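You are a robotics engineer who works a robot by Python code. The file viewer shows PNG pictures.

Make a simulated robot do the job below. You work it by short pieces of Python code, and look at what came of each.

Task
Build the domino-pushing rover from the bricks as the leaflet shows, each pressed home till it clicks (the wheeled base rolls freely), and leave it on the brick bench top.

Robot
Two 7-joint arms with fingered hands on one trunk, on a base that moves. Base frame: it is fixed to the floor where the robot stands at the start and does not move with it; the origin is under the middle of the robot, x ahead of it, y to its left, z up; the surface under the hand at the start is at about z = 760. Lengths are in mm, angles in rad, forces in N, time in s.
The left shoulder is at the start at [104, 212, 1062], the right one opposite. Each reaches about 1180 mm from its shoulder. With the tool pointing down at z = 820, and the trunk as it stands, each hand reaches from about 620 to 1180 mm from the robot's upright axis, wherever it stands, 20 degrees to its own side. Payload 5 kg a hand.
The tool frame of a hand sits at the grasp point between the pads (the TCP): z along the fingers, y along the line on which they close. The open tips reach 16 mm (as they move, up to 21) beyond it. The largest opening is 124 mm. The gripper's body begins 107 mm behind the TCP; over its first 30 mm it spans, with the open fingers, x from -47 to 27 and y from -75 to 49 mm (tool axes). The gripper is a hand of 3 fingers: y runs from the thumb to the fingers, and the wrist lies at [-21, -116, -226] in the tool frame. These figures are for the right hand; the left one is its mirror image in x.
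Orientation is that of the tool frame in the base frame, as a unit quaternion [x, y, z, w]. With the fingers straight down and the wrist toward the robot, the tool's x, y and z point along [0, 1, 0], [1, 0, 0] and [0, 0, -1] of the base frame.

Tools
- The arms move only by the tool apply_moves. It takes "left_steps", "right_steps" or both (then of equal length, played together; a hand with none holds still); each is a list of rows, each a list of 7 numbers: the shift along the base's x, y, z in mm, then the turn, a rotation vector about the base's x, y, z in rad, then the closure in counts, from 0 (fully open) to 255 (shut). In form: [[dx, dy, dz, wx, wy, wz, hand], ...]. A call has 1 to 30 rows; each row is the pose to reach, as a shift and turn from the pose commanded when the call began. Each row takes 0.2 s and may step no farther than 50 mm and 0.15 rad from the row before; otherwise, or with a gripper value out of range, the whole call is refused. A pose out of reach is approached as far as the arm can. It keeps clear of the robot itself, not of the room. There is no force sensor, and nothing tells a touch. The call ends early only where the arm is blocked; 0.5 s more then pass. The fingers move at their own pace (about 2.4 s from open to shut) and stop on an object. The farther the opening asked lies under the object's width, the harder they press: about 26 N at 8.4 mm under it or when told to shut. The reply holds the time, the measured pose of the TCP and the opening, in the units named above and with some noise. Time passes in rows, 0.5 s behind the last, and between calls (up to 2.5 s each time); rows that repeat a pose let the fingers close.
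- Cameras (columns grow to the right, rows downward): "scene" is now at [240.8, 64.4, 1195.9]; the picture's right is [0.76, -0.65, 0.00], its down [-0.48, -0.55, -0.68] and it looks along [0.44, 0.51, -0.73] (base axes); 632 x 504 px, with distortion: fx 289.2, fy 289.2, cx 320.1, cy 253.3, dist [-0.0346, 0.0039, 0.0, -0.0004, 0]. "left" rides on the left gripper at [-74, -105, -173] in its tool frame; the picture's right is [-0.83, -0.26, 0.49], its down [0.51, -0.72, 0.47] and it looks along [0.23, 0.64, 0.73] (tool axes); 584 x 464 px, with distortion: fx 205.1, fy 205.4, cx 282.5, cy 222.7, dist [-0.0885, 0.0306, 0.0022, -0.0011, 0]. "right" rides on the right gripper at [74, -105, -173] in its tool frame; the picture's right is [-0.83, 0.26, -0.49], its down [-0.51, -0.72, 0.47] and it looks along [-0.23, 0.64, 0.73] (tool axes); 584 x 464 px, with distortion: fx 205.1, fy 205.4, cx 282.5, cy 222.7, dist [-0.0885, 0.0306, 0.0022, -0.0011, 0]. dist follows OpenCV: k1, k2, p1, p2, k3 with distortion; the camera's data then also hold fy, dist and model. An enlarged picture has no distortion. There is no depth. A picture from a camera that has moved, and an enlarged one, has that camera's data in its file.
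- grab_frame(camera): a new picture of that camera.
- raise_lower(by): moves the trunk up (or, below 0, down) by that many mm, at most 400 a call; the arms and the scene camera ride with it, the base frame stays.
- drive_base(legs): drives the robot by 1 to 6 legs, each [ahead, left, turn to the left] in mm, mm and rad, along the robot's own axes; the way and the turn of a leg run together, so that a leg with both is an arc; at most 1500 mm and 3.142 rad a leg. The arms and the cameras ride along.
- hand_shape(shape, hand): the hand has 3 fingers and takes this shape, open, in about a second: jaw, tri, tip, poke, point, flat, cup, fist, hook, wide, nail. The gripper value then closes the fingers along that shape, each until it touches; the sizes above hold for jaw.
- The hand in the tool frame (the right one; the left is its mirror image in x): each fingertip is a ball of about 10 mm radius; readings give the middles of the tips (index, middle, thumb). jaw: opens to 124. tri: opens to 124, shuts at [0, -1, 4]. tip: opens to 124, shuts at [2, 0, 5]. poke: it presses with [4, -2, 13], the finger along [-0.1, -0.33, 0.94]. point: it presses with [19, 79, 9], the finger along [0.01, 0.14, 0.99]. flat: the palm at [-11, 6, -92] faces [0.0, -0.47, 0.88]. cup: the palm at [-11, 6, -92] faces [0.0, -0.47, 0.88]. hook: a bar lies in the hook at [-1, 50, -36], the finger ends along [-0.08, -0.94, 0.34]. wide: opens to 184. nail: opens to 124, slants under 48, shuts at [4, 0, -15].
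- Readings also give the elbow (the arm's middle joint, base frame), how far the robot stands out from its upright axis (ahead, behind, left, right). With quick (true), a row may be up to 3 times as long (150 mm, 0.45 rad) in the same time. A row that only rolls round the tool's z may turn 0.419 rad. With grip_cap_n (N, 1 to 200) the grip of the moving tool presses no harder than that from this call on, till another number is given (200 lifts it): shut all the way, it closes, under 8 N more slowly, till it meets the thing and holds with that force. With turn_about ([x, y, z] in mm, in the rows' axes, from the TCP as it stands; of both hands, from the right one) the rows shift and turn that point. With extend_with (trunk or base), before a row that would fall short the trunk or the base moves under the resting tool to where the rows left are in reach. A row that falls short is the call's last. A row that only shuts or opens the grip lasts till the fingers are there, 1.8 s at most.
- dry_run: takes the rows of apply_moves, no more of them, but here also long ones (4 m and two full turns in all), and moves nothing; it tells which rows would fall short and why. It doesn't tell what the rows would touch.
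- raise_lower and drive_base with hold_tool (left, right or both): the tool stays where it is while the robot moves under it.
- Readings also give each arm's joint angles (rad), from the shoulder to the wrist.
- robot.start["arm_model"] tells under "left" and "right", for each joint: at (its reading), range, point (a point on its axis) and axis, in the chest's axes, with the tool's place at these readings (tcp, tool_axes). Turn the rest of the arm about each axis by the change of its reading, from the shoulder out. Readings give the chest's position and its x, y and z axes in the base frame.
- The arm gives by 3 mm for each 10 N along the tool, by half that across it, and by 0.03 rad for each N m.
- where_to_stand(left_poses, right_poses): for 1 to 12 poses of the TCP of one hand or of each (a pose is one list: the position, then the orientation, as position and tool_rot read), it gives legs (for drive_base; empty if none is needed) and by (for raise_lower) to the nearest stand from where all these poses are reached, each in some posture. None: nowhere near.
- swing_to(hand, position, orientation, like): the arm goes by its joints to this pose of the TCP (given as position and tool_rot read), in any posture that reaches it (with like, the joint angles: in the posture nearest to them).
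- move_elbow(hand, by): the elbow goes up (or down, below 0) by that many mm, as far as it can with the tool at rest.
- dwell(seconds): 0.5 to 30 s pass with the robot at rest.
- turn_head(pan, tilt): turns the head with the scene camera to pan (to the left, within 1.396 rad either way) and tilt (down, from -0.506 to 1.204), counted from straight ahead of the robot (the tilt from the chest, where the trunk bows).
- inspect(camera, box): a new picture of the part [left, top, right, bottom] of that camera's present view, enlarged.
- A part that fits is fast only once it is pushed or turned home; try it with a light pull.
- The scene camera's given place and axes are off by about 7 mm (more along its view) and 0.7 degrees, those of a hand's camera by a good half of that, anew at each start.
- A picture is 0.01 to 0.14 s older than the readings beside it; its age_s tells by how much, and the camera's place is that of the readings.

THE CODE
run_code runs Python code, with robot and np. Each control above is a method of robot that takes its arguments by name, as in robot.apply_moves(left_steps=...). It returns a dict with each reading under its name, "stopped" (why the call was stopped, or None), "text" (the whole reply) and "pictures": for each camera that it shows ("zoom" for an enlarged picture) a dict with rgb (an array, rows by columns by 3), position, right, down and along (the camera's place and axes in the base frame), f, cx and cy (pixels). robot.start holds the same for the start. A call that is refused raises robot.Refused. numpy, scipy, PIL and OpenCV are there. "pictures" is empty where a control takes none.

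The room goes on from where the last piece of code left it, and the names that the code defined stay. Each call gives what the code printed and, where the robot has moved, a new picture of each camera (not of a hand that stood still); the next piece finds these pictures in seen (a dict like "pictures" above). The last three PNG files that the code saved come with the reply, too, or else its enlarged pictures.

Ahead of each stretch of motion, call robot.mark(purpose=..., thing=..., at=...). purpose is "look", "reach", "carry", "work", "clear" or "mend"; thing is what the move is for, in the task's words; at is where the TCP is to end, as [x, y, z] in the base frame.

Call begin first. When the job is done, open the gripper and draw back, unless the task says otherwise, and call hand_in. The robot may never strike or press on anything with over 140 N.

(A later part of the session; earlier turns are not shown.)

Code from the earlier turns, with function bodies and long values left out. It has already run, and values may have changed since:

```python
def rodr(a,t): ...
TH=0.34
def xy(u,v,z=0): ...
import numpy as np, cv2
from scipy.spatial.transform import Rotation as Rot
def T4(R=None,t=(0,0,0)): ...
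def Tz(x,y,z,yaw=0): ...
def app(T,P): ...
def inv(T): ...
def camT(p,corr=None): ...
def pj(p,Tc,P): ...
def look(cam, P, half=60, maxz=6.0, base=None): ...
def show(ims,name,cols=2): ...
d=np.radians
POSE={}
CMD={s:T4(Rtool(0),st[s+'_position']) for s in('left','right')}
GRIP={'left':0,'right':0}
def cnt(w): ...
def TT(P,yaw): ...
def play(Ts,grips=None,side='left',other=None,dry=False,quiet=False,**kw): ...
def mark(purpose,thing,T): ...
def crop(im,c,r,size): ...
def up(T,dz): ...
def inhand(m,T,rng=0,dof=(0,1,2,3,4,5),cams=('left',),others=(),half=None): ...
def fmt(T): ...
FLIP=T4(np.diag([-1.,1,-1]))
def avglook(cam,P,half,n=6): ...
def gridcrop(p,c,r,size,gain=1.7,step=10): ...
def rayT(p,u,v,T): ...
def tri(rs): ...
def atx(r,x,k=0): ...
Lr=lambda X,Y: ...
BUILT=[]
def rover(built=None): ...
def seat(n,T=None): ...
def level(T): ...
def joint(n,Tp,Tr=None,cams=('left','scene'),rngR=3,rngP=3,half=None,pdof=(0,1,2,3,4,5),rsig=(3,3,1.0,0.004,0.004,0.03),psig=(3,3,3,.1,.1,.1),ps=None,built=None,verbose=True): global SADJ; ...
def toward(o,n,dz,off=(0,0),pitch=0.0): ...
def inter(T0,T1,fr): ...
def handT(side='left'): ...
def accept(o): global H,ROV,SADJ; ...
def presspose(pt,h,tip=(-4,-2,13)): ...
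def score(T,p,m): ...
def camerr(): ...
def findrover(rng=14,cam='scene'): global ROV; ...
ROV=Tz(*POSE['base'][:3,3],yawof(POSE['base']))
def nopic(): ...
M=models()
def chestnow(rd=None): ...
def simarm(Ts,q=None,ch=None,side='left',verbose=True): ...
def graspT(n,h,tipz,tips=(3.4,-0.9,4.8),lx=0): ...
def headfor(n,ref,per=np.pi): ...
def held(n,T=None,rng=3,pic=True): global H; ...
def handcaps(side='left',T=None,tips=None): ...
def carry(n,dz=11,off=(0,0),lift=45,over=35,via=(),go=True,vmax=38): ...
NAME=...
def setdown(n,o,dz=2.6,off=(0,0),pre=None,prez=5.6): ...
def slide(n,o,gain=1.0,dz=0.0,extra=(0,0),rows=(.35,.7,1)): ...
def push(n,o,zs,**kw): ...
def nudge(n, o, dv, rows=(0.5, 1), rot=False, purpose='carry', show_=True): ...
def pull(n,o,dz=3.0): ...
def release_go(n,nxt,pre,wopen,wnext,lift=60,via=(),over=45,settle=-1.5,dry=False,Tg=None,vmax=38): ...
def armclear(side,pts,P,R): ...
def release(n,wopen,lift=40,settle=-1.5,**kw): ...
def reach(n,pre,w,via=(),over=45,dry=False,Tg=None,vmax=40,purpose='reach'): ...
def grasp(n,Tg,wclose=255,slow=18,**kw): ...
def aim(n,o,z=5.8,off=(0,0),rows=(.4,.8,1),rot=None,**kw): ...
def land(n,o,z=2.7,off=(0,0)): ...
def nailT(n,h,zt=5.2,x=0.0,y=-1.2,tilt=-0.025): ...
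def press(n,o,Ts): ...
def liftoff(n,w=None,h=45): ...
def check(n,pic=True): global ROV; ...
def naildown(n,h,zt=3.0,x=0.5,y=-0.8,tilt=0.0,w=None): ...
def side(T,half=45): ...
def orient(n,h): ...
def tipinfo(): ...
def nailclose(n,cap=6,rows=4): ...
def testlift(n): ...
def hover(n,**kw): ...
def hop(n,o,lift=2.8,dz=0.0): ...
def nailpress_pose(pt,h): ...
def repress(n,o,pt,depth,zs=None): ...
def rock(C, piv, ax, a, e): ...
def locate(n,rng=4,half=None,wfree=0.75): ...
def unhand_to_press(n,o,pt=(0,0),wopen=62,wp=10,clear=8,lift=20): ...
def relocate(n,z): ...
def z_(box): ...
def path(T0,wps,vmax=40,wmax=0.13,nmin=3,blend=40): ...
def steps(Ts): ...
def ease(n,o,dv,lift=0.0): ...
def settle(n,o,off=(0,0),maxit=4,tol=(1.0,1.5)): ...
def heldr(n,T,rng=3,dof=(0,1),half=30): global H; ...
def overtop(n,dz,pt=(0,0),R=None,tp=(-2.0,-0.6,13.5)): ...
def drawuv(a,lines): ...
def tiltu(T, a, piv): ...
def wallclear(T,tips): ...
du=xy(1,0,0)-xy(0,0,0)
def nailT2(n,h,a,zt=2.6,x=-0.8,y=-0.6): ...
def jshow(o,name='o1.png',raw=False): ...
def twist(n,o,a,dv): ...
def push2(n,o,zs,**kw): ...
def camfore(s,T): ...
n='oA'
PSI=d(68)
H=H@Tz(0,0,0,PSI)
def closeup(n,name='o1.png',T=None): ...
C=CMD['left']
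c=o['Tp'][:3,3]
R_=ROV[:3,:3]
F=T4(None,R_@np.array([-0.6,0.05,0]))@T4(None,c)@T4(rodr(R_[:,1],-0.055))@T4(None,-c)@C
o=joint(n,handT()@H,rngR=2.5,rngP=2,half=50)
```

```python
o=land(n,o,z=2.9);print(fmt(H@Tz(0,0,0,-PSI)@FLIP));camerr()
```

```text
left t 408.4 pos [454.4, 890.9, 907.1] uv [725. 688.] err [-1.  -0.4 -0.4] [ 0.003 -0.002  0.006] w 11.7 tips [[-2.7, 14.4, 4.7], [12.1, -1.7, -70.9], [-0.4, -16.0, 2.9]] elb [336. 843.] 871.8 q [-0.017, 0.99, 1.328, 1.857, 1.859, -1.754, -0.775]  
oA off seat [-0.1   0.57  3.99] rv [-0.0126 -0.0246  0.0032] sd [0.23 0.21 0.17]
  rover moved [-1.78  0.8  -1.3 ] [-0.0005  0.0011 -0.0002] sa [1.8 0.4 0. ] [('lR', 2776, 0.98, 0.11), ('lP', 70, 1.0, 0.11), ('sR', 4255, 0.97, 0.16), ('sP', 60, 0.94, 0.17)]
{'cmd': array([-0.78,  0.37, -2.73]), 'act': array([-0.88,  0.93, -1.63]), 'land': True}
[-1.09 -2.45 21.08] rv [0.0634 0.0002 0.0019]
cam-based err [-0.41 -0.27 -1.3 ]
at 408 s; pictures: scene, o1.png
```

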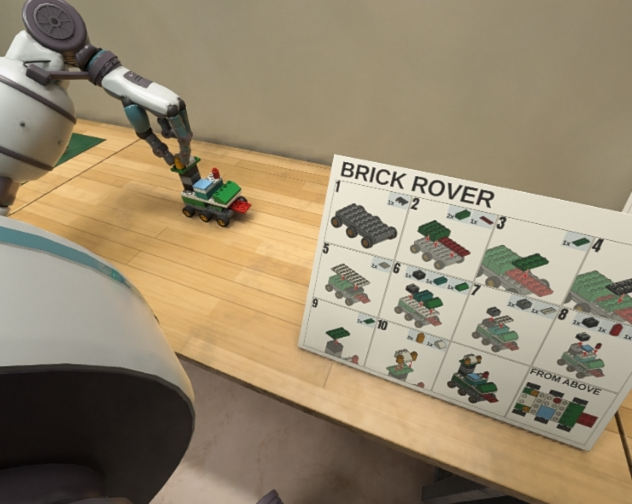

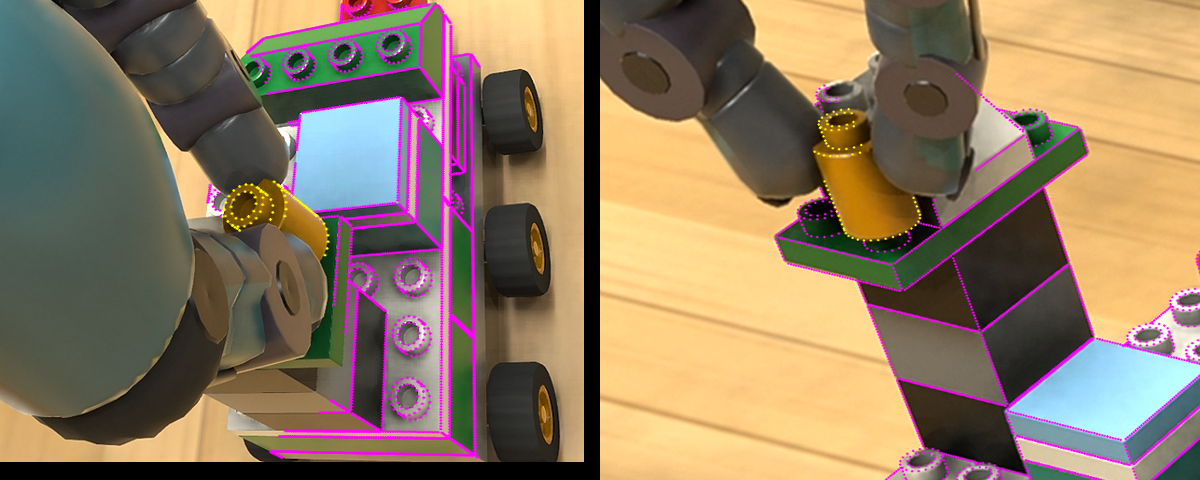

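```python
o=nudge(n,o,(0.05,-0.6,-0.8),purpose='work');print(fmt(H@Tz(0,0,0,-PSI)@FLIP));camerr()
```

```text
left t 409.0 pos [454.3, 891.9, 906.5] uv [726. 689.] err [-0.5  0.9 -0.2] [ 0.003 -0.002  0.004] w 11.7 tips [[-2.7, 14.4, 4.7], [12.1, -1.7, -70.9], [-0.4, -16.0, 2.9]] elb [336. 843.] 871.7 q [-0.017, 0.988, 1.328, 1.857, 1.859, -1.756, -0.778]  
oA off seat [-0.3   0.17  3.25] rv [-0.0115 -0.0291  0.0038] sd [0.23 0.21 0.18]
  rover moved [-0.1   0.9   1.66] [-0.0004  0.0008  0.0009] sa [2.9 0.8 1.4] [('lR', 2635, 0.99, 0.11), ('lP', 70, 0.97, 0.1), ('sR', 4229, 0.96, 0.15), ('sP', 55, 0.92, 0.16)]
{'cmd': array([ 0.05, -0.6 , -0.8 ]), 'act': array([-0.2 , -0.39, -0.75]), 'dread': array([-1.03,  0.82,  0.2 ]), 'rot': False}
[-0.95 -2.12 21.44] rv [ 0.0597 -0.0019  0.0019]
cam-based err [0.11 0.58 0.74]
at 409 s; pictures: scene, o1.png
```

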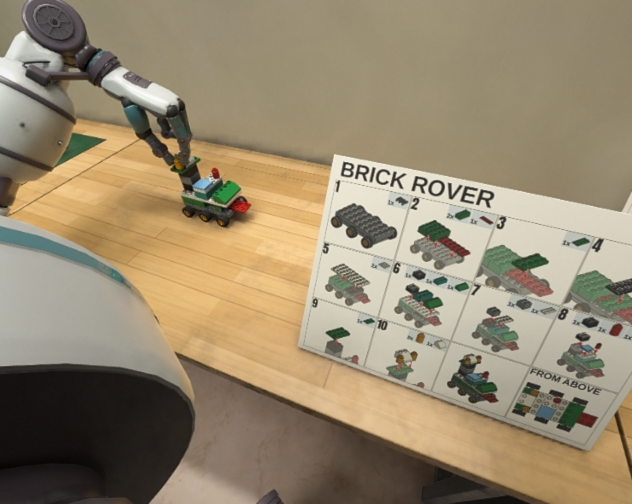

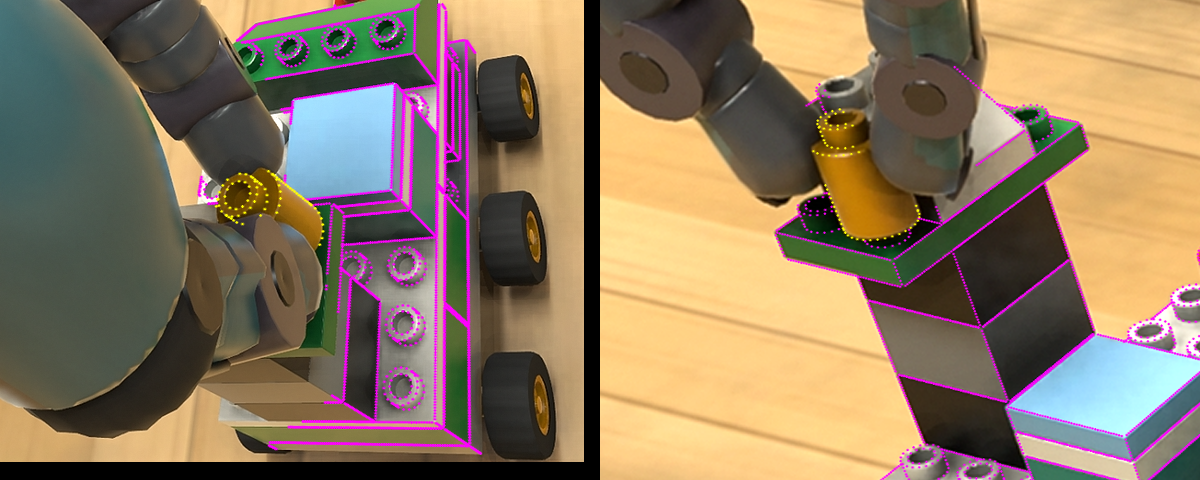

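```python
o=push2(n,o,(-1.5,-3,-4.5,-5.8));print(fmt(H@Tz(0,0,0,-PSI)@FLIP))
```

```text
left t 410.1 pos [453.8, 890.7, 902.4] uv [725. 688.] err [-1.  -0.3  1.5] [ 0.004 -0.004  0.004] w 12.0 tips [[-2.7, 14.4, 4.7], [12.1, -1.7, -70.9], [-0.4, -16.0, 2.9]] elb [332. 843.] 873.5 q [-0.031, 0.984, 1.325, 1.859, 1.859, -1.74, -0.787]  
oA off seat [-0.25  0.06  0.29] rv [ 0.0011 -0.0198  0.0006] sd [0.24 0.22 0.18]
  rover moved [-0.28 -0.09 -1.37] [ 0.0012  0.0021 -0.0006] sa [2.4 0.8 0.3] [('lR', 2569, 0.98, 0.11), ('lP', 69, 1.0, 0.13), ('sR', 4162, 0.96, 0.15), ('sP', 52, 0.9, 0.17)]
cam-based err [0.16 0.19 1.22]
in hand [-1.05 -2.56 20.39] rv [ 0.0468  0.0478 -1.1821] rover [488.8  860.62 791.7 ] rv [ 2.4000e-03  1.1000e-03 -1.2485e+00]
index, thumb on part [[15.3, 4.7, 16.7], [-13.7, -4.7, 16.6]]
[-1.05 -2.56 20.39] rv [0.0618 0.0127 0.0043]
at 410 s; pictures: scene, left, o1.png
```

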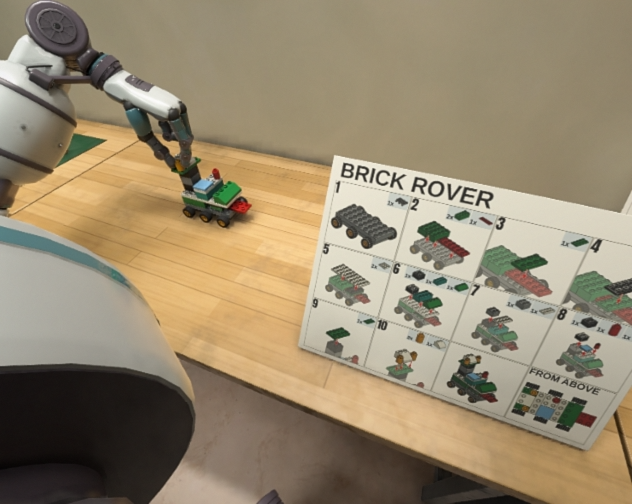

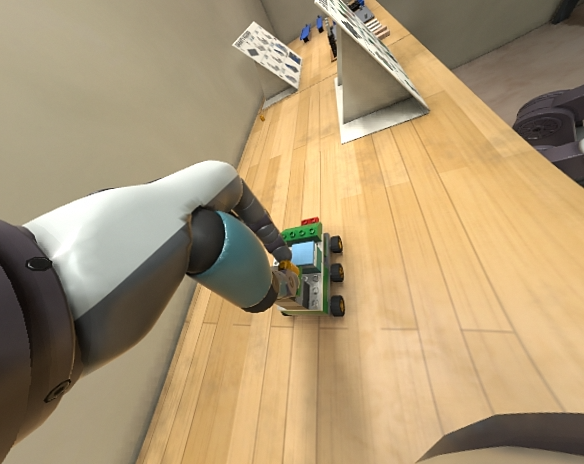

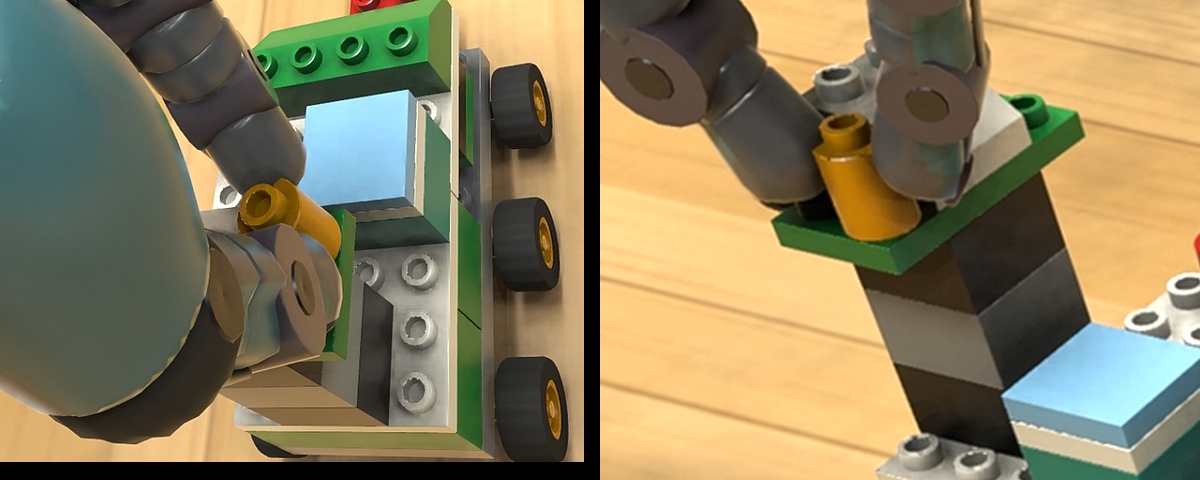

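```python
o=push2(n,o,(-1.0,-2.0));print(fmt(H@Tz(0,0,0,-PSI)@FLIP))
```

```text
left t 411.1 pos [453.1, 892.0, 902.3] uv [725. 690.] err [-1.7  1.   3.4] [ 0.004 -0.004  0.004] w 12.1 tips [[-2.7, 14.4, 4.7], [12.1, -1.7, -70.9], [-0.4, -16.0, 2.9]] elb [333. 846.] 873.0 q [-0.031, 0.983, 1.326, 1.857, 1.857, -1.742, -0.791]  
oA off seat [-0.19 -0.11  0.02] rv [ 0.0013 -0.0202 -0.0003] sd [0.25 0.22 0.19]
  rover moved [-0.68 -0.71  1.59] [0.003  0.0007 0.0003] sa [2.2 0.3 1.6] [('lR', 2547, 0.98, 0.11), ('lP', 71, 0.95, 0.12), ('sR', 4159, 0.96, 0.15), ('sP', 51, 0.89, 0.22)]
cam-based err [-1.23  0.65  4.57]
in hand [-1.   -2.41 20.54] rv [ 0.0451  0.0473 -1.1807] rover [487.91 861.04 793.29] rv [ 3.0000e-03 -1.2000e-03 -1.2482e+00]
index, thumb on part [[15.2, 4.6, 16.8], [-13.8, -4.8, 16.8]]
[-1.   -2.41 20.54] rv [0.0602 0.0132 0.0057]
at 411 s; pictures: scene, o1.png
```

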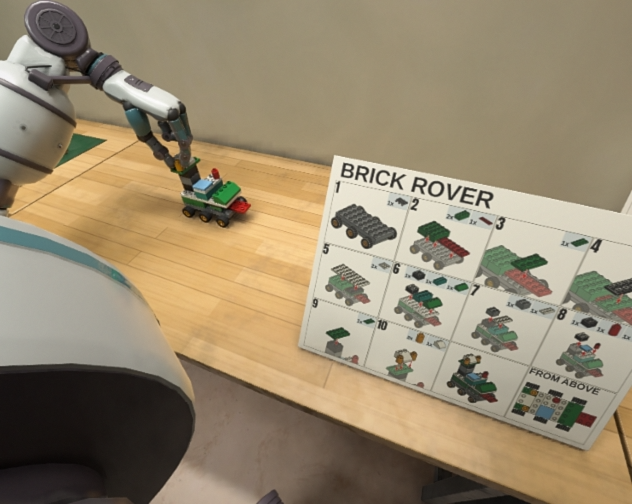

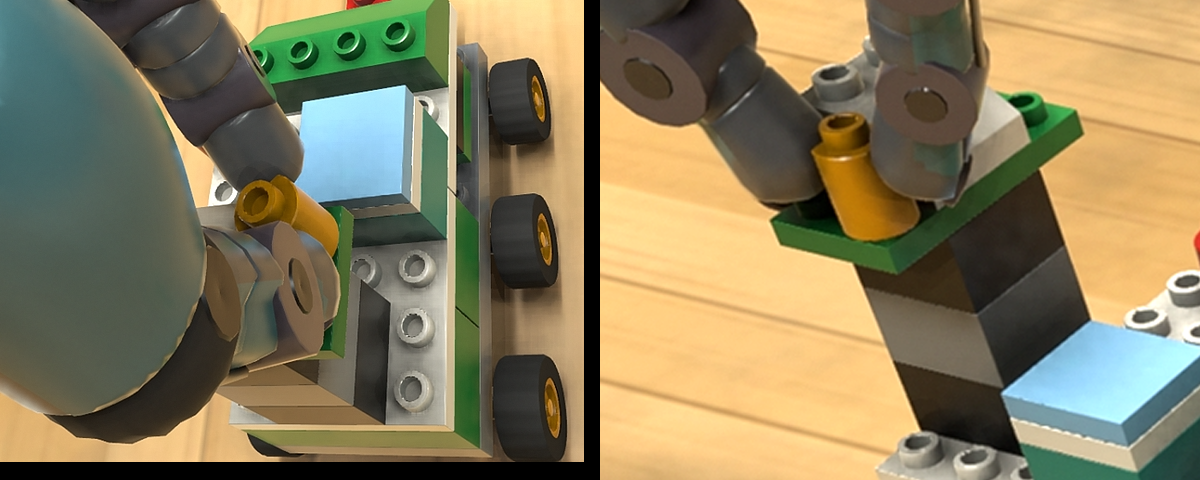

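```python
C=CMD['left'];A=up(C,2.6);mark('clear',NAME[n],up(A,40))
play([up(C,1.5),A,A,up(A,5),up(A,18),up(A,32),up(A,40)],[255,255]+[cnt(23)]*5)
o=check(n)
for m_ in('gp2','ws','kB'):
    oo=joint(m_,seat(m_),rngR=0,rngP=0,built=[b for b in BUILT if b!=m_]+[n],verbose=False,ps=o['ps']);print(m_,fmt(oo['E']),oo['q'])
```

```text
left t 413.7 pos [454.1, 892.2, 941.1] uv [726. 690.] err [-0.7  1.2 -0.4] [ 0.001 -0.003  0.004] w 24.2 tips [[-0.7, 21.0, 4.4], [13.0, -4.4, -57.1], [-0.2, -21.9, 2.8]] elb [349. 847.] 887.9 q [-0.019, 1.03, 1.374, 1.843, 1.888, -1.785, -0.74]  
rover moved [ 0.6 -0.2  0. ] -0.0009 [(0.16, 0.96)]
oA off seat [ 0.02 -0.02 -0.02] rv [-0.0035 -0.0214  0.    ] sd [0.19 0.19 0.16]
  rover moved [ 0.02  0.02 -0.07] [ 0.0007 -0.0005 -0.    ] sa [ 2.2 -0.3  1. ] [('lR', 3036, 0.99, 0.11), ('lP', 72, 0.97, 0.12), ('sR', 4411, 0.96, 0.15), ('sP', 99, 0.92, 0.27)]
gp2 [-0.13  0.07 -0.13] rv [-0.0015 -0.0013 -0.0009] [('lR', 2957, 0.98, 0.11), ('lP', 144, 0.99, 0.08), ('sR', 4200, 0.96, 0.15), ('sP', 277, 0.95, 0.11)]
ws [ 1.42 -1.12  0.83] rv [-0.0037 -0.0234 -0.007 ] [('lR', 3109, 0.99, 0.11), ('lP', 8, 0.67, 0.2), ('sR', 4222, 0.96, 0.15), ('sP', 287, 0.93, 0.14)]
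kB [-0.19  0.02  0.06] rv [ 0.0031 -0.0006  0.0033] [('lR', 3077, 0.98, 0.11), ('lP', 28, 0.97, 0.05), ('sR', 4352, 0.96, 0.15), ('sP', 125, 1.0, 0.05)]
at 414 s; pictures: scene, left, o1.png
```

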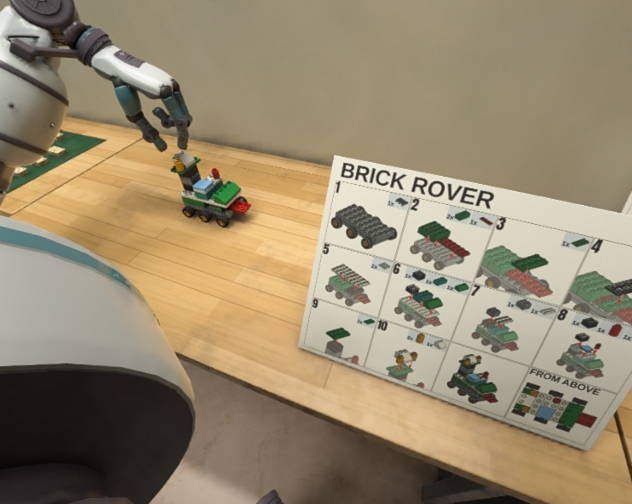

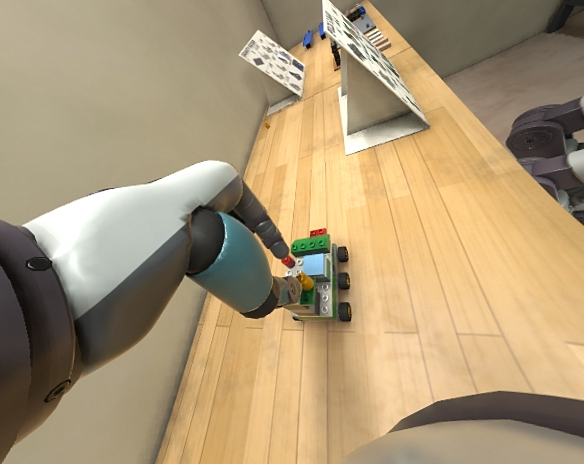

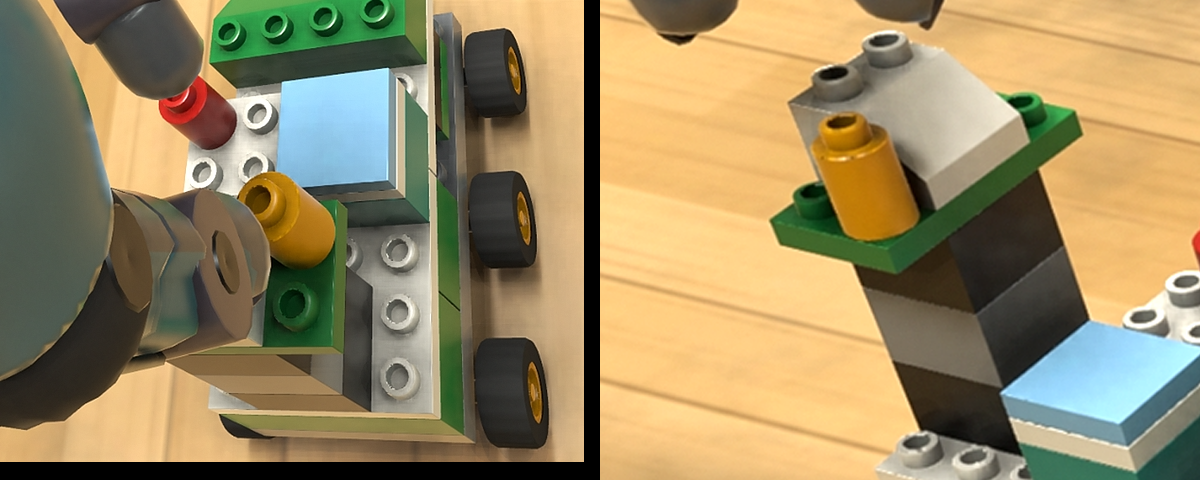

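```python
BUILT.append(n)
n='oB';a=look('left',xy(960,-140,820),170)
show([drawuv(a,[((1047,-300,1047,200,760),(255,0,0)),((800,-150,1047,-150,760),(0,0,255)),((800,-200,1047,-200,760),(0,160,0)),((800,-100,1047,-100,760),(255,0,255))])],'o1.png')
tt=np.array([[-2.1,24.6,4.5],[13.3,-3.6,-56.5],[0.8,-27.1,3.5]])
for hd,tl in((-65,0),(-58,0),(-60,0.06)):
    h=d(hd)+TH;Tg=tiltu(graspT(n,h,17.0,tips=(-1.8,-1.2,4.8)),tl,POSE[n][:3,3]+[0,0,17]);pre=T4(None,-5*du)@up(Tg,38)
    Ts=path(CMD['left'],[TT(xy(840,430,935),d(-66)+TH),T4(None,-30*du+xy(0,50,0)-xy(0,0,0))@up(pre,50),pre],vmax=45,wmax=0.135,blend=60);print(hd,tl,wallclear(Tg,tt));steps(Ts);S=simarm(Ts+[Tg]);print([round(s[3]) for s in S]);play(Ts+[Tg],dry=True)
```

```text
-65 0 (np.float64(13.2), np.float64(37.9))
max step 43.1 0.015 rows 21
sim: end elbow [735. 424.] 1104 lowest elbow over bench 892 leaflet clear 54 err 0.0 q [-0.79  2.55  1.21  1.25  1.8  -0.69 -0.04]
[287, 286, 286, 259, 234, 213, 198, 172, 146, 127, 119, 122, 130, 138, 147, 147, 146, 138, 111, 84, 71, 54]
22 rows: every row is in reach
left fingertips at the last pose, as now bent (base frame): [[965.0, 257.0, 776.0], [957.0, 286.0, 838.0], [936.0, 289.0, 778.0]]
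-58 0 (np.float64(9.2), np.float64(51.6))
max step 43.1 0.015 rows 21
sim: end elbow [734. 425.] 1112 lowest elbow over bench 892 leaflet clear 58 err 0.0 q [-0.76  2.55  1.17  1.29  1.67 -0.67  0.2 ]
[287, 286, 286, 259, 234, 213, 198, 171, 144, 124, 116, 119, 127, 134, 142, 144, 143, 143, 116, 88, 75, 58]
22 rows: every row is in reach
left fingertips at the last pose, as now bent (base frame): [[967.0, 259.0, 776.0], [956.0, 287.0, 838.0], [934.0, 287.0, 778.0]]
-60 0.06 (np.float64(14.8), np.float64(61.5))
max step 43.0 0.015 rows 21
sim: end elbow [733. 426.] 1124 lowest elbow over bench 892 leaflet clear 65 err 0.0 q [-0.73  2.55  1.11  1.33  1.63 -0.61  0.21]
[287, 286, 286, 259, 234, 213, 198, 171, 143, 123, 113, 115, 121, 128, 135, 140, 139, 141, 120, 94, 83, 65]
22 rows: every row is in reach
left fingertips at the last pose, as now bent (base frame): [[966.0, 258.0, 777.0], [953.0, 285.0, 839.0], [935.0, 288.0, 778.0]]
at 414 s; pictures: scene, o1.png
```

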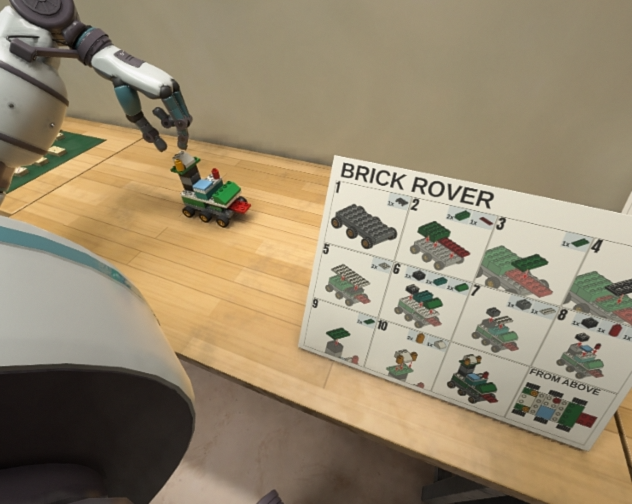

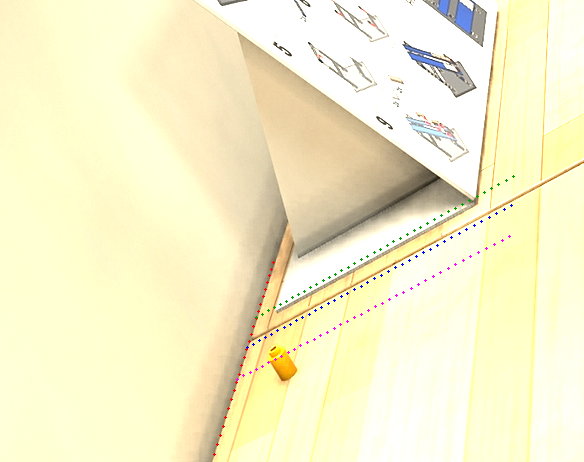

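```python
orient(n,h);mark('reach',NAME[n],Tg);play(Ts,cnt(30));locate(n,half=36);S=simarm([CMD['left'],Tg]);print([round(s[3]) for s in S])
```

```text
left t 418.4 pos [946.3, 273.8, 821.4] uv [983. -57.] err [-1.   1.8  1.5] [ 0.005  0.002 -0.001] w 29.9 tips [[-2.0, 25.4, 4.9], [12.6, -4.5, -57.1], [-0.2, -26.1, 3.9]] elb [728. 429.] 1154.1 q [-0.641, 2.543, 1.075, 1.356, 1.691, -0.646, 0.199]  
oB shift [-1.6  0.8] 0.0 [(0.08, 0.99)] free z 1.0
sim: end elbow [732. 426.] 1125 lowest elbow over bench 1125 leaflet clear 65 err 0.0 q [-0.71  2.55  1.1   1.33  1.64 -0.61  0.21]
[81, 65]
at 418 s; pictures: scene, left, o1.png
```

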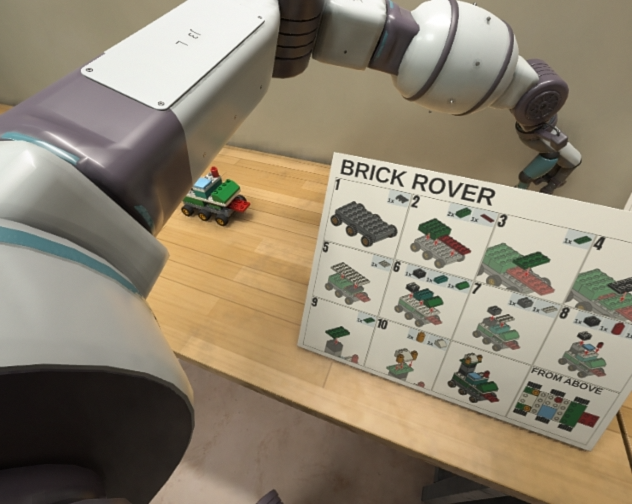

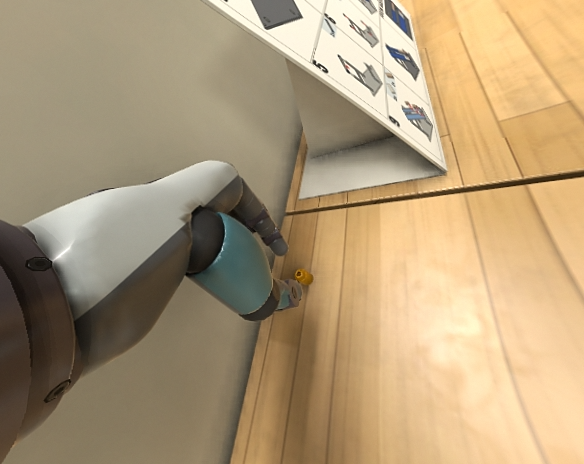

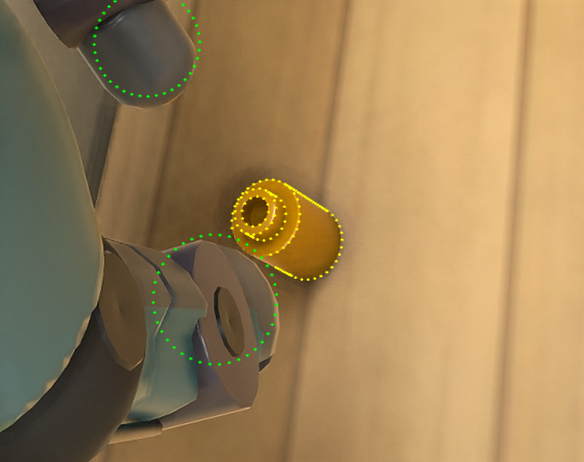

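```python
Tg=tiltu(graspT(n,h,17.0,tips=(-1.5,-1.2,4.8)),0.06,POSE[n][:3,3]+[0,0,17]);mark('reach',NAME[n],Tg)
play(path(CMD['left'],[up(Tg,22),Tg],vmax=22,blend=10));camerr();T=heldr(n,POSE[n]);print('pinch point',np.round(app(H,(0,0,16.5)),1))
T2,ps,e=inhand(M[n],T,0,dof=(0,1,2),half=30);print('free z',fmt(inv(handT())@T2@FLIP),e,np.round(app(inv(handT())@T2,(0,0,16.5)),1))
```

```text
left t 419.5 pos [949.0, 274.5, 781.0] uv [986. -58.] err [-1.3  0.3 -0.9] [ 0.007  0.003 -0.001] w 29.9 tips [[-2.0, 25.4, 4.9], [12.6, -4.5, -57.1], [-0.2, -26.1, 3.9]] elb [732. 424.] 1135.2 q [-0.684, 2.557, 1.054, 1.339, 1.665, -0.595, 0.213]  
cam-based err [-1.34  0.12  0.1 ]
oB world [949.13 273.65 760.  ] rv [-0.    -0.    -2.278] in hand [-1.64  0.15 21.96] rv [ 0.0216 -0.0558 -0.0014] [(0.12, 1.0)]
index, thumb on part [[1.4, 24.9, 17.6], [-0.5, -26.6, 17.5]]
pinch point [-0.7  0.5  5.5]
free z [-2.78 -1.31 19.46] rv [ 0.0216 -0.0558 -0.0014] [(0.05, 0.98)] [-1.9 -1.   3. ]
at 420 s; pictures: scene, left, o1.png
```

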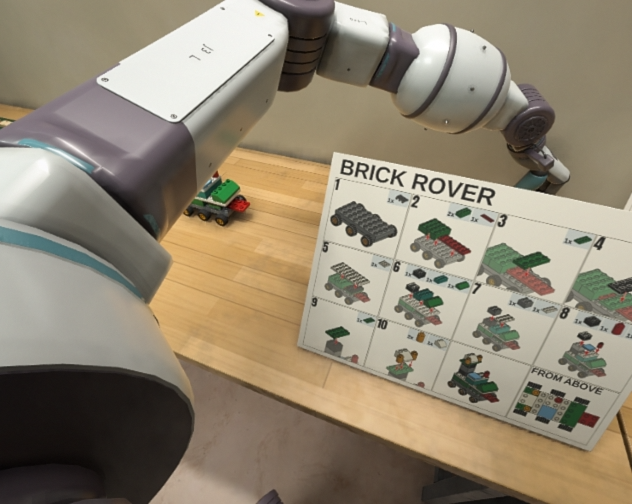

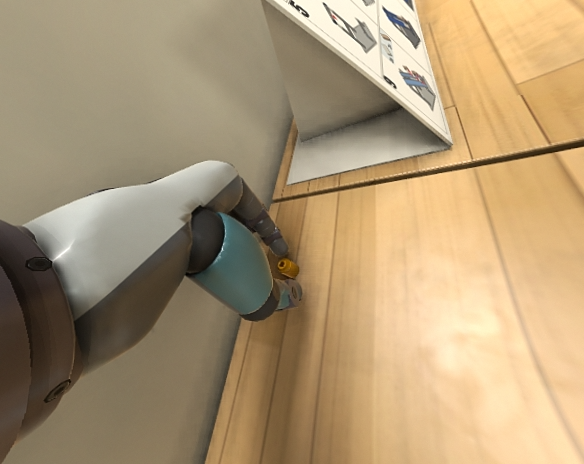

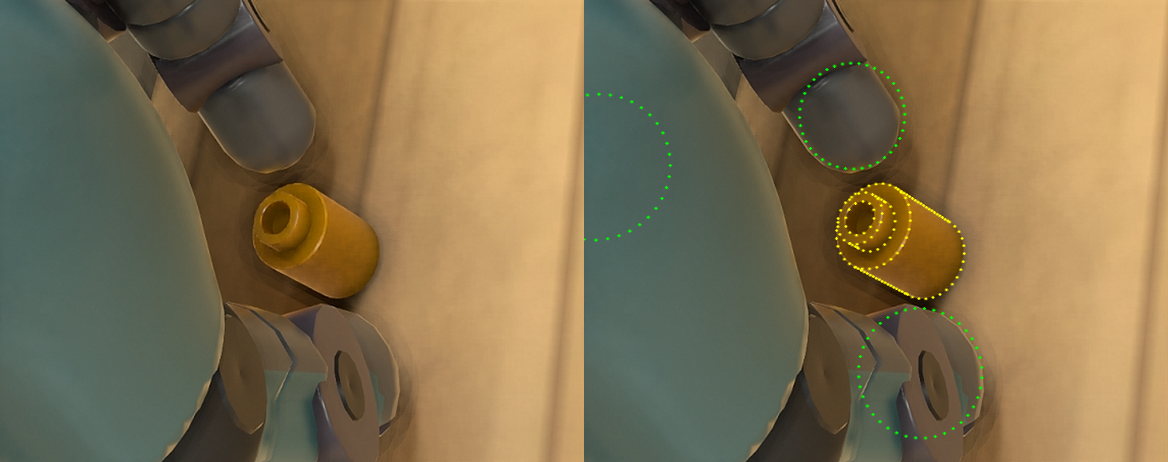

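```python
C=CMD['left']@T4(None,(0,0.7,0));play([C,C],[GRIP['left'],255],grip_cap_n=14)
T=heldr(n,T,dof=(0,1,2,3,4))
mark('carry',NAME[n],up(CMD['left'],22));play([T4(None,-f*du)@up(CMD['left'],z) for f,z in((0,3),(1,10),(4,22))]);T=heldr(n,handT()@H,dof=(0,1,2,3,4))
```

```text
left t 421.0 pos [949.1, 274.4, 781.2] uv [986. -58.] err [-1.7  0.6 -0.7] [ 0.006  0.005 -0.001] w 11.2 tips [[-3.4, 12.9, 4.9], [11.6, -5.3, -59.8], [-0.2, -17.1, 3.5]] elb [732. 424.] 1135.2 q [-0.682, 2.557, 1.054, 1.34, 1.665, -0.595, 0.213]  
oB world [947.12 274.76 760.73] rv [ 0.0183 -0.0065 -2.278 ] in hand [-2.1  -2.26 21.38] rv [ 0.0115 -0.0443 -0.0011] [(0.06, 0.97)]
index, thumb on part [[2.1, 15.0, 16.6], [-1.1, -15.0, 17.8]]
left t 422.1 pos [945.7, 273.3, 802.9] uv [983. -58.] err [-1.3  0.8 -1. ] [ 0.006  0.005 -0.001] w 11.0 tips [[-3.4, 12.9, 4.9], [13.0, -3.0, -70.7], [0.7, -17.4, 3.0]] elb [730. 429.] 1144.7 q [-0.674, 2.543, 1.084, 1.354, 1.656, -0.628, 0.216]  
oB world [943.97 273.4  781.88] rv [ 1.4600e-02 -8.0000e-04 -2.2768e+00] in hand [-1.65 -1.51 22.06] rv [ 0.0158 -0.0449 -0.001 ] [(0.05, 0.99)]
index, thumb on part [[2.5, 14.1, 17.3], [-1.5, -16.2, 18.9]]
at 422 s; pictures: scene, left, o1.png
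```

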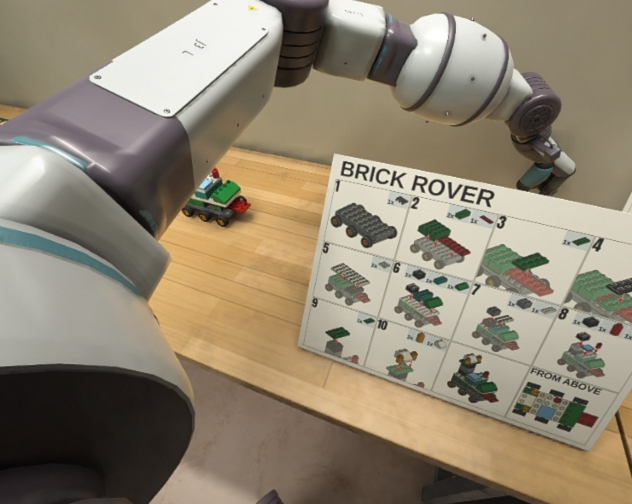

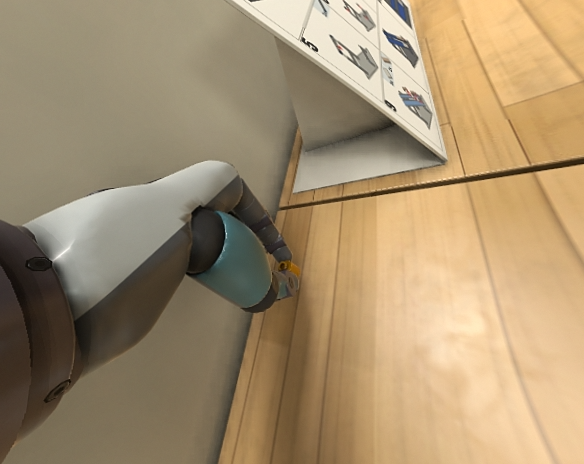

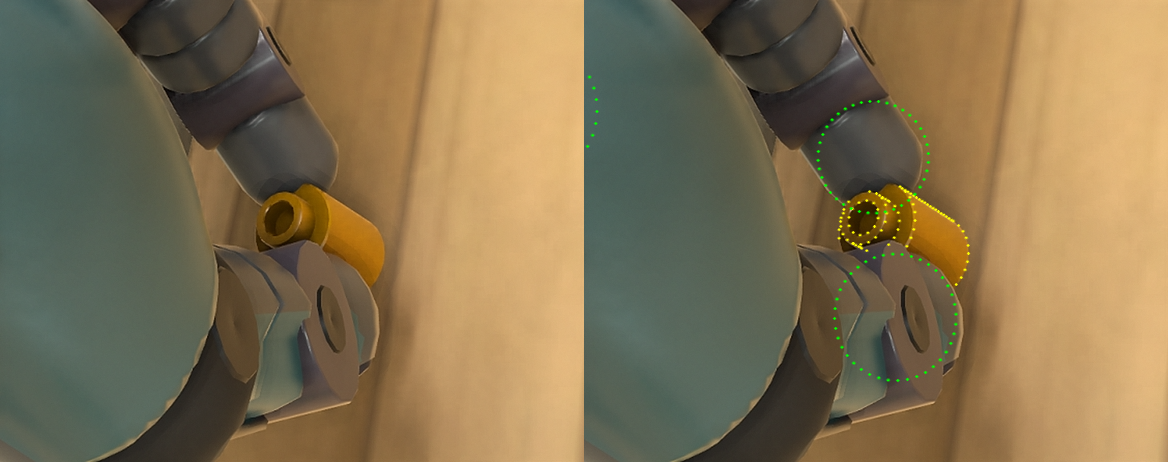

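```python
H0=T4(H[:3,:3],(-2.2,-2.2,21.0))
for psi in(-68,-64):
    Hc=H0@Tz(0,0,0,d(psi));hov=seat(n)@T4(None,(0.5,4.5,10))@inv(Hc);C=CMD['left'];print('heading',np.degrees(np.arctan2(hov[1,1],hov[0,1])-TH))
    vias=[T4(None,-30*du+xy(0,40,0)-xy(0,0,0))@up(C,55),TT(xy(900,280,915),d(-28)+TH),TT(xy(845,520,945),d(25)+TH),T4(None,ROV[:3,:3]@np.array([8,6,0]))@up(hov,28)]
    Ts=path(C,vias+[hov],vmax=42,wmax=0.135,blend=45);Ts=Ts[:-1]+inter(Ts[-2],Ts[-1],[.7,1]);steps(Ts);S=simarm(Ts+[up(hov,-14)]);print([round(s[3]) for s in S])
    play(Ts+[up(hov,-14)],dry=True)
for T_ in Ts[-7:]:print(np.round(app(inv(ROV),(T_@Hc)[:3,3])),end='; ')
nopic()
```

```text
heading 66.89550677289611
max step 40.4 0.13 rows 26
sim: end elbow [383. 870.] 1083 lowest elbow over bench 996 leaflet clear 83 err 0.0 q [-1.05  1.26  1.83  2.16  1.05 -1.91  1.8 ]
[83, 103, 128, 127, 126, 126, 126, 126, 123, 121, 120, 119, 120, 122, 129, 140, 154, 169, 183, 200, 219, 237, 252, 251, 250, 249, 244]
27 rows: every row is in reach
left fingertips at the last pose, as now bent (base frame): [[504.0, 921.0, 894.0], [491.0, 905.0, 970.0], [498.0, 891.0, 896.0]]
heading 62.89550677289609
max step 41.2 0.133 rows 25
sim: end elbow [378. 872.] 1057 lowest elbow over bench 998 leaflet clear 83 err 0.0 q [-0.87  1.25  1.69  2.17  1.   -1.91  1.71]
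[83, 103, 129, 127, 126, 126, 126, 126, 123, 121, 119, 119, 120, 124, 132, 144, 159, 174, 191, 210, 233, 253, 253, 252, 251, 246]
26 rows: every row is in reach
left fingertips at the last pose, as now bent (base frame): [[505.0, 921.0, 894.0], [491.0, 906.0, 970.0], [497.0, 892.0, 896.0]]
[ 73.  77. 130.]; [ 41.  64. 129.]; [  9.  51. 129.]; [-23.  38. 127.]; [-37.  30. 109.]; [-39.  29. 102.]; [-40.  28. 100.];
at 422 s; pictures: scene, o1.png
```

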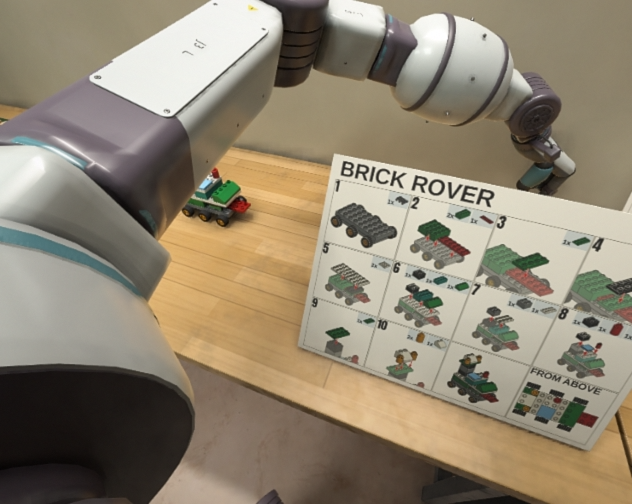

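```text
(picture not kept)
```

```python
PSI=d(-66);H=H0@Tz(0,0,0,PSI);hov=seat(n)@T4(None,(0.5,4.5,10))@inv(H);C=CMD['left']
vias=[T4(None,-30*du+xy(0,40,0)-xy(0,0,0))@up(C,55),TT(xy(900,280,915),d(-28)+TH),TT(xy(845,520,945),d(25)+TH),T4(None,ROV[:3,:3]@np.array([8,7,0]))@up(hov,28)]
Ts=path(C,vias+[hov],vmax=42,wmax=0.135,blend=45);Ts=Ts[:-1]+inter(Ts[-2],Ts[-1],[.7,1]);steps(Ts)
mark('carry',NAME[n],hov);play(Ts);o=joint(n,handT()@H,rngR=4,half=50);accept(o);jshow(o);print(fmt(H@Tz(0,0,0,-PSI)@FLIP))
```

```text
max step 41.7 0.134 rows 25
left t 428.1 pos [500.4, 907.7, 912.8] uv [774. 689.] err [-1.1 -0.7 -0.6] [-0.002  0.004 -0.   ] w 11.0 tips [[-3.4, 12.9, 4.9], [13.0, -3.0, -70.7], [0.4, -16.8, 2.9]] elb [383. 871.] 1056.0 q [-0.853, 1.271, 1.714, 2.164, 1.018, -1.967, 1.721]  
oB off seat [ 0.81  4.44 10.63] rv [-0.0175 -0.0148 -0.0001] sd [0.27 0.14 0.3 ]
  rover moved [ 0.   -0.83 -0.06] [ 0.0022 -0.0011 -0.0015] sa [ 1.3 -0.5  0.8] [('lR', 1090, 0.97, 0.05), ('lP', 74, 0.99, 0.06), ('sR', 4537, 0.96, 0.15), ('sP', 26, 0.87, 0.21)]
[-2.02 -2.34 20.77] rv [ 0.0345 -0.0423 -0.0005]
at 428 s; pictures: scene, left, o1.png
```

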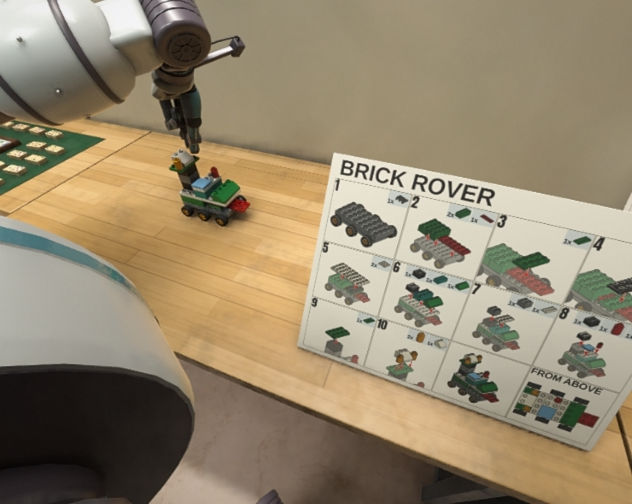

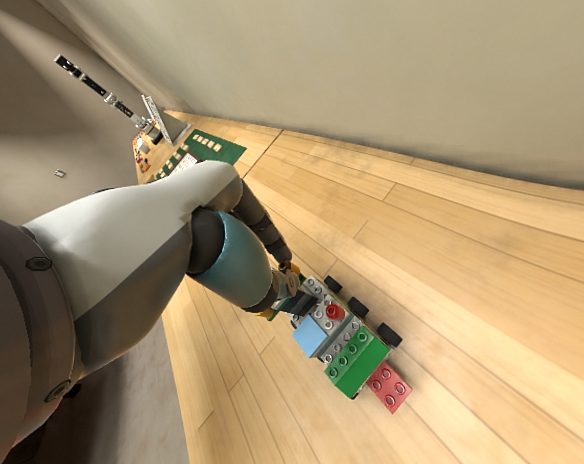

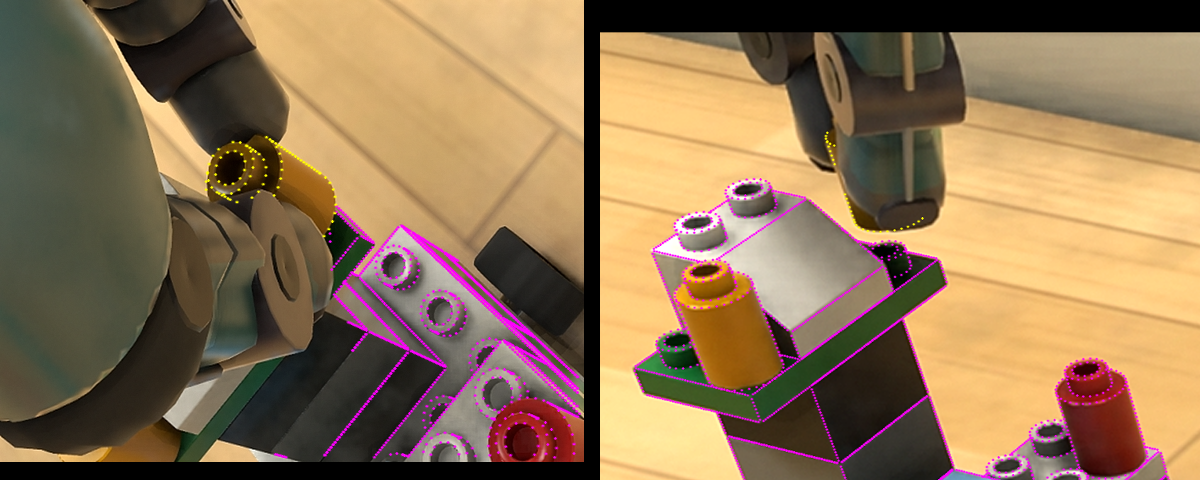

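```python
def jr(n,**kw):
    o=joint(n,handT()@H,rngR=3,rngP=0,half=55,psig=(.4,.4,.4,.04,.04,.04),**kw);accept(o);jshow(o);print(fmt(H@Tz(0,0,0,-PSI)@FLIP));return o
def mv(n,o,tgt,rv=None,rows=None,purpose='carry'):
    C=CMD['left'];R_=ROV[:3,:3];E0=o['E'].copy();c=o['Tp'][:3,3];dv=np.array(tgt,float)-E0[:3,3]
    Rr=np.eye(4) if rv is None else T4(None,c)@T4(Rot.from_rotvec(R_@np.array(rv,float)).as_matrix())@T4(None,-c)
    F=T4(None,R_@dv)@Rr@C;mark(purpose,NAME[n],F)
    if rows=='land':
        zz=min(0,5.2-E0[2,3]);Ts=[up(F,-dv[2]+zz),up(F,(-dv[2]+zz)/2),F]
    else:Ts=inter(C,F,rows or(.4,.8,1))
    play(Ts);o=jr(n);print('cmd',np.round(dv,2),'act',np.round(o['E'][:3,3]-E0[:3,3],2));camerr();return o
o=mv(n,o,(0,1.0,6.4),rv=(0.015,0.028,0))
```

```text
left t 429.0 pos [496.1, 907.0, 908.5] uv [770. 690.] err [-1.8 -0.5 -0.7] [-0.005  0.002 -0.001] w 11.0 tips [[-3.4, 12.9, 4.9], [13.0, -3.0, -70.7], [0.4, -16.8, 2.9]] elb [382. 871.] 1054.8 q [-0.859, 1.26, 1.702, 2.19, 0.988, -1.965, 1.738]  
oB off seat [-0.48  0.94  5.92] rv [0.003  0.0072 0.0016] sd [0.3  0.17 0.4 ]
  rover moved [-0.51  0.27  0.23] [ 0.0025 -0.0001  0.0017] sa [ 1.3 -0.2  1.2] [('lR', 1227, 0.95, 0.05), ('lP', 68, 0.92, 0.08), ('sR', 4499, 0.96, 0.15), ('sP', 11, 0.79, 0.35)]
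[-2.18 -2.19 20.85] rv [ 0.034  -0.0471 -0.0006]
cmd [-0.81 -3.44 -4.23] act [-1.29 -3.5  -4.71]
cam-based err [-1.04  0.41  0.2 ]
at 429 s; pictures: scene, left, o1.png
```

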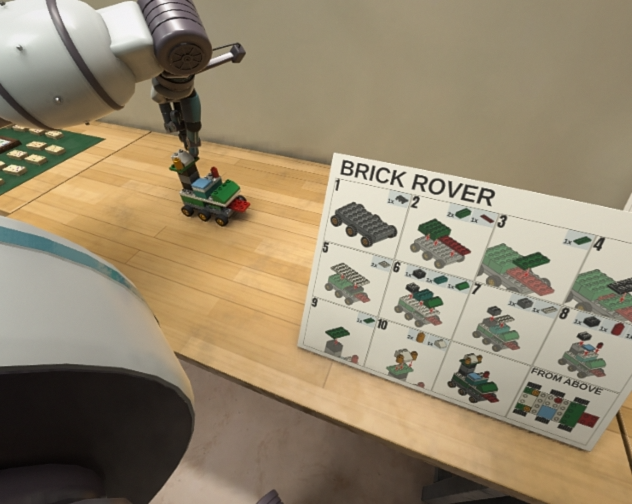

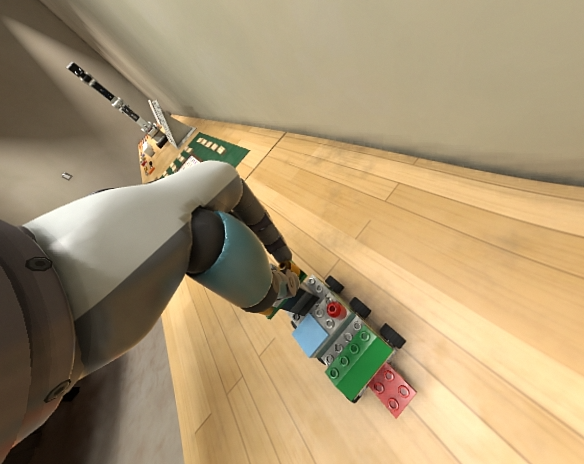

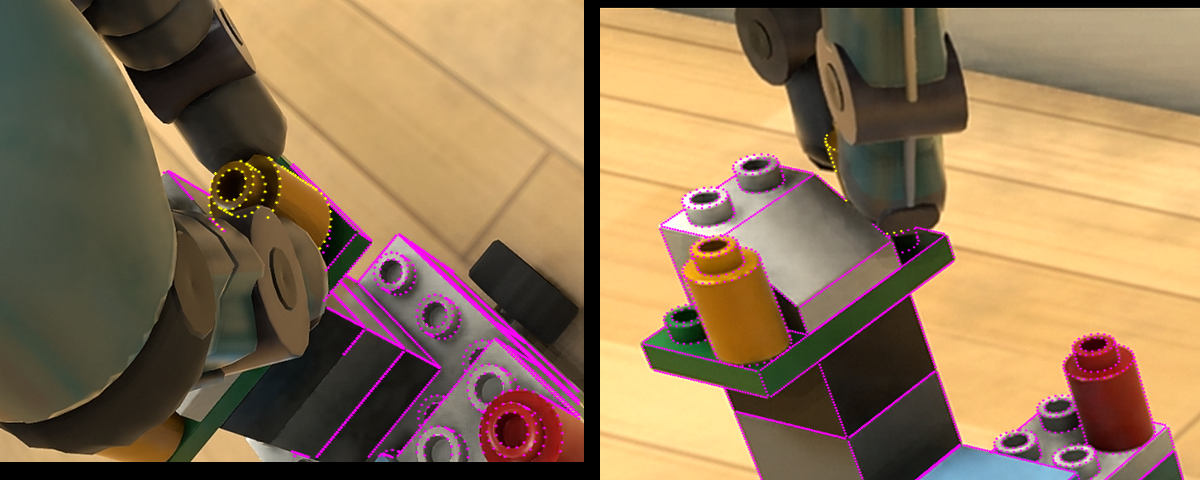

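```python
o=mv(n,o,(0,0,2.7),rows='land')
```

```text
left t 429.9 pos [497.0, 907.3, 905.7] uv [771. 690.] err [-0.2  0.6 -0.3] [-0.005  0.002 -0.001] w 11.0 tips [[-3.4, 12.9, 4.9], [13.0, -3.0, -70.7], [-0.2, -16.3, 3.3]] elb [382. 871.] 1054.8 q [-0.86, 1.26, 1.696, 2.19, 0.986, -1.962, 1.74]  
oB off seat [0.14 0.99 3.92] rv [0.0025 0.0036 0.0012] sd [0.3  0.16 0.36]
  rover moved [ 0.75 -1.05 -0.1 ] [ 0.0029 -0.0012 -0.0012] sa [ 1.  -1.6  0.9] [('lR', 1044, 0.94, 0.04), ('lP', 63, 1.0, 0.1), ('sR', 4488, 0.96, 0.15), ('sP', 18, 0.78, 0.19)]
[-2.15 -2.13 20.82] rv [ 0.0368 -0.0476 -0.0006]
cmd [ 0.48 -0.94 -3.22] act [ 0.62  0.05 -2.01]
cam-based err [-0.83 -0.4   1.25]
at 430 s; pictures: scene, o1.png
```

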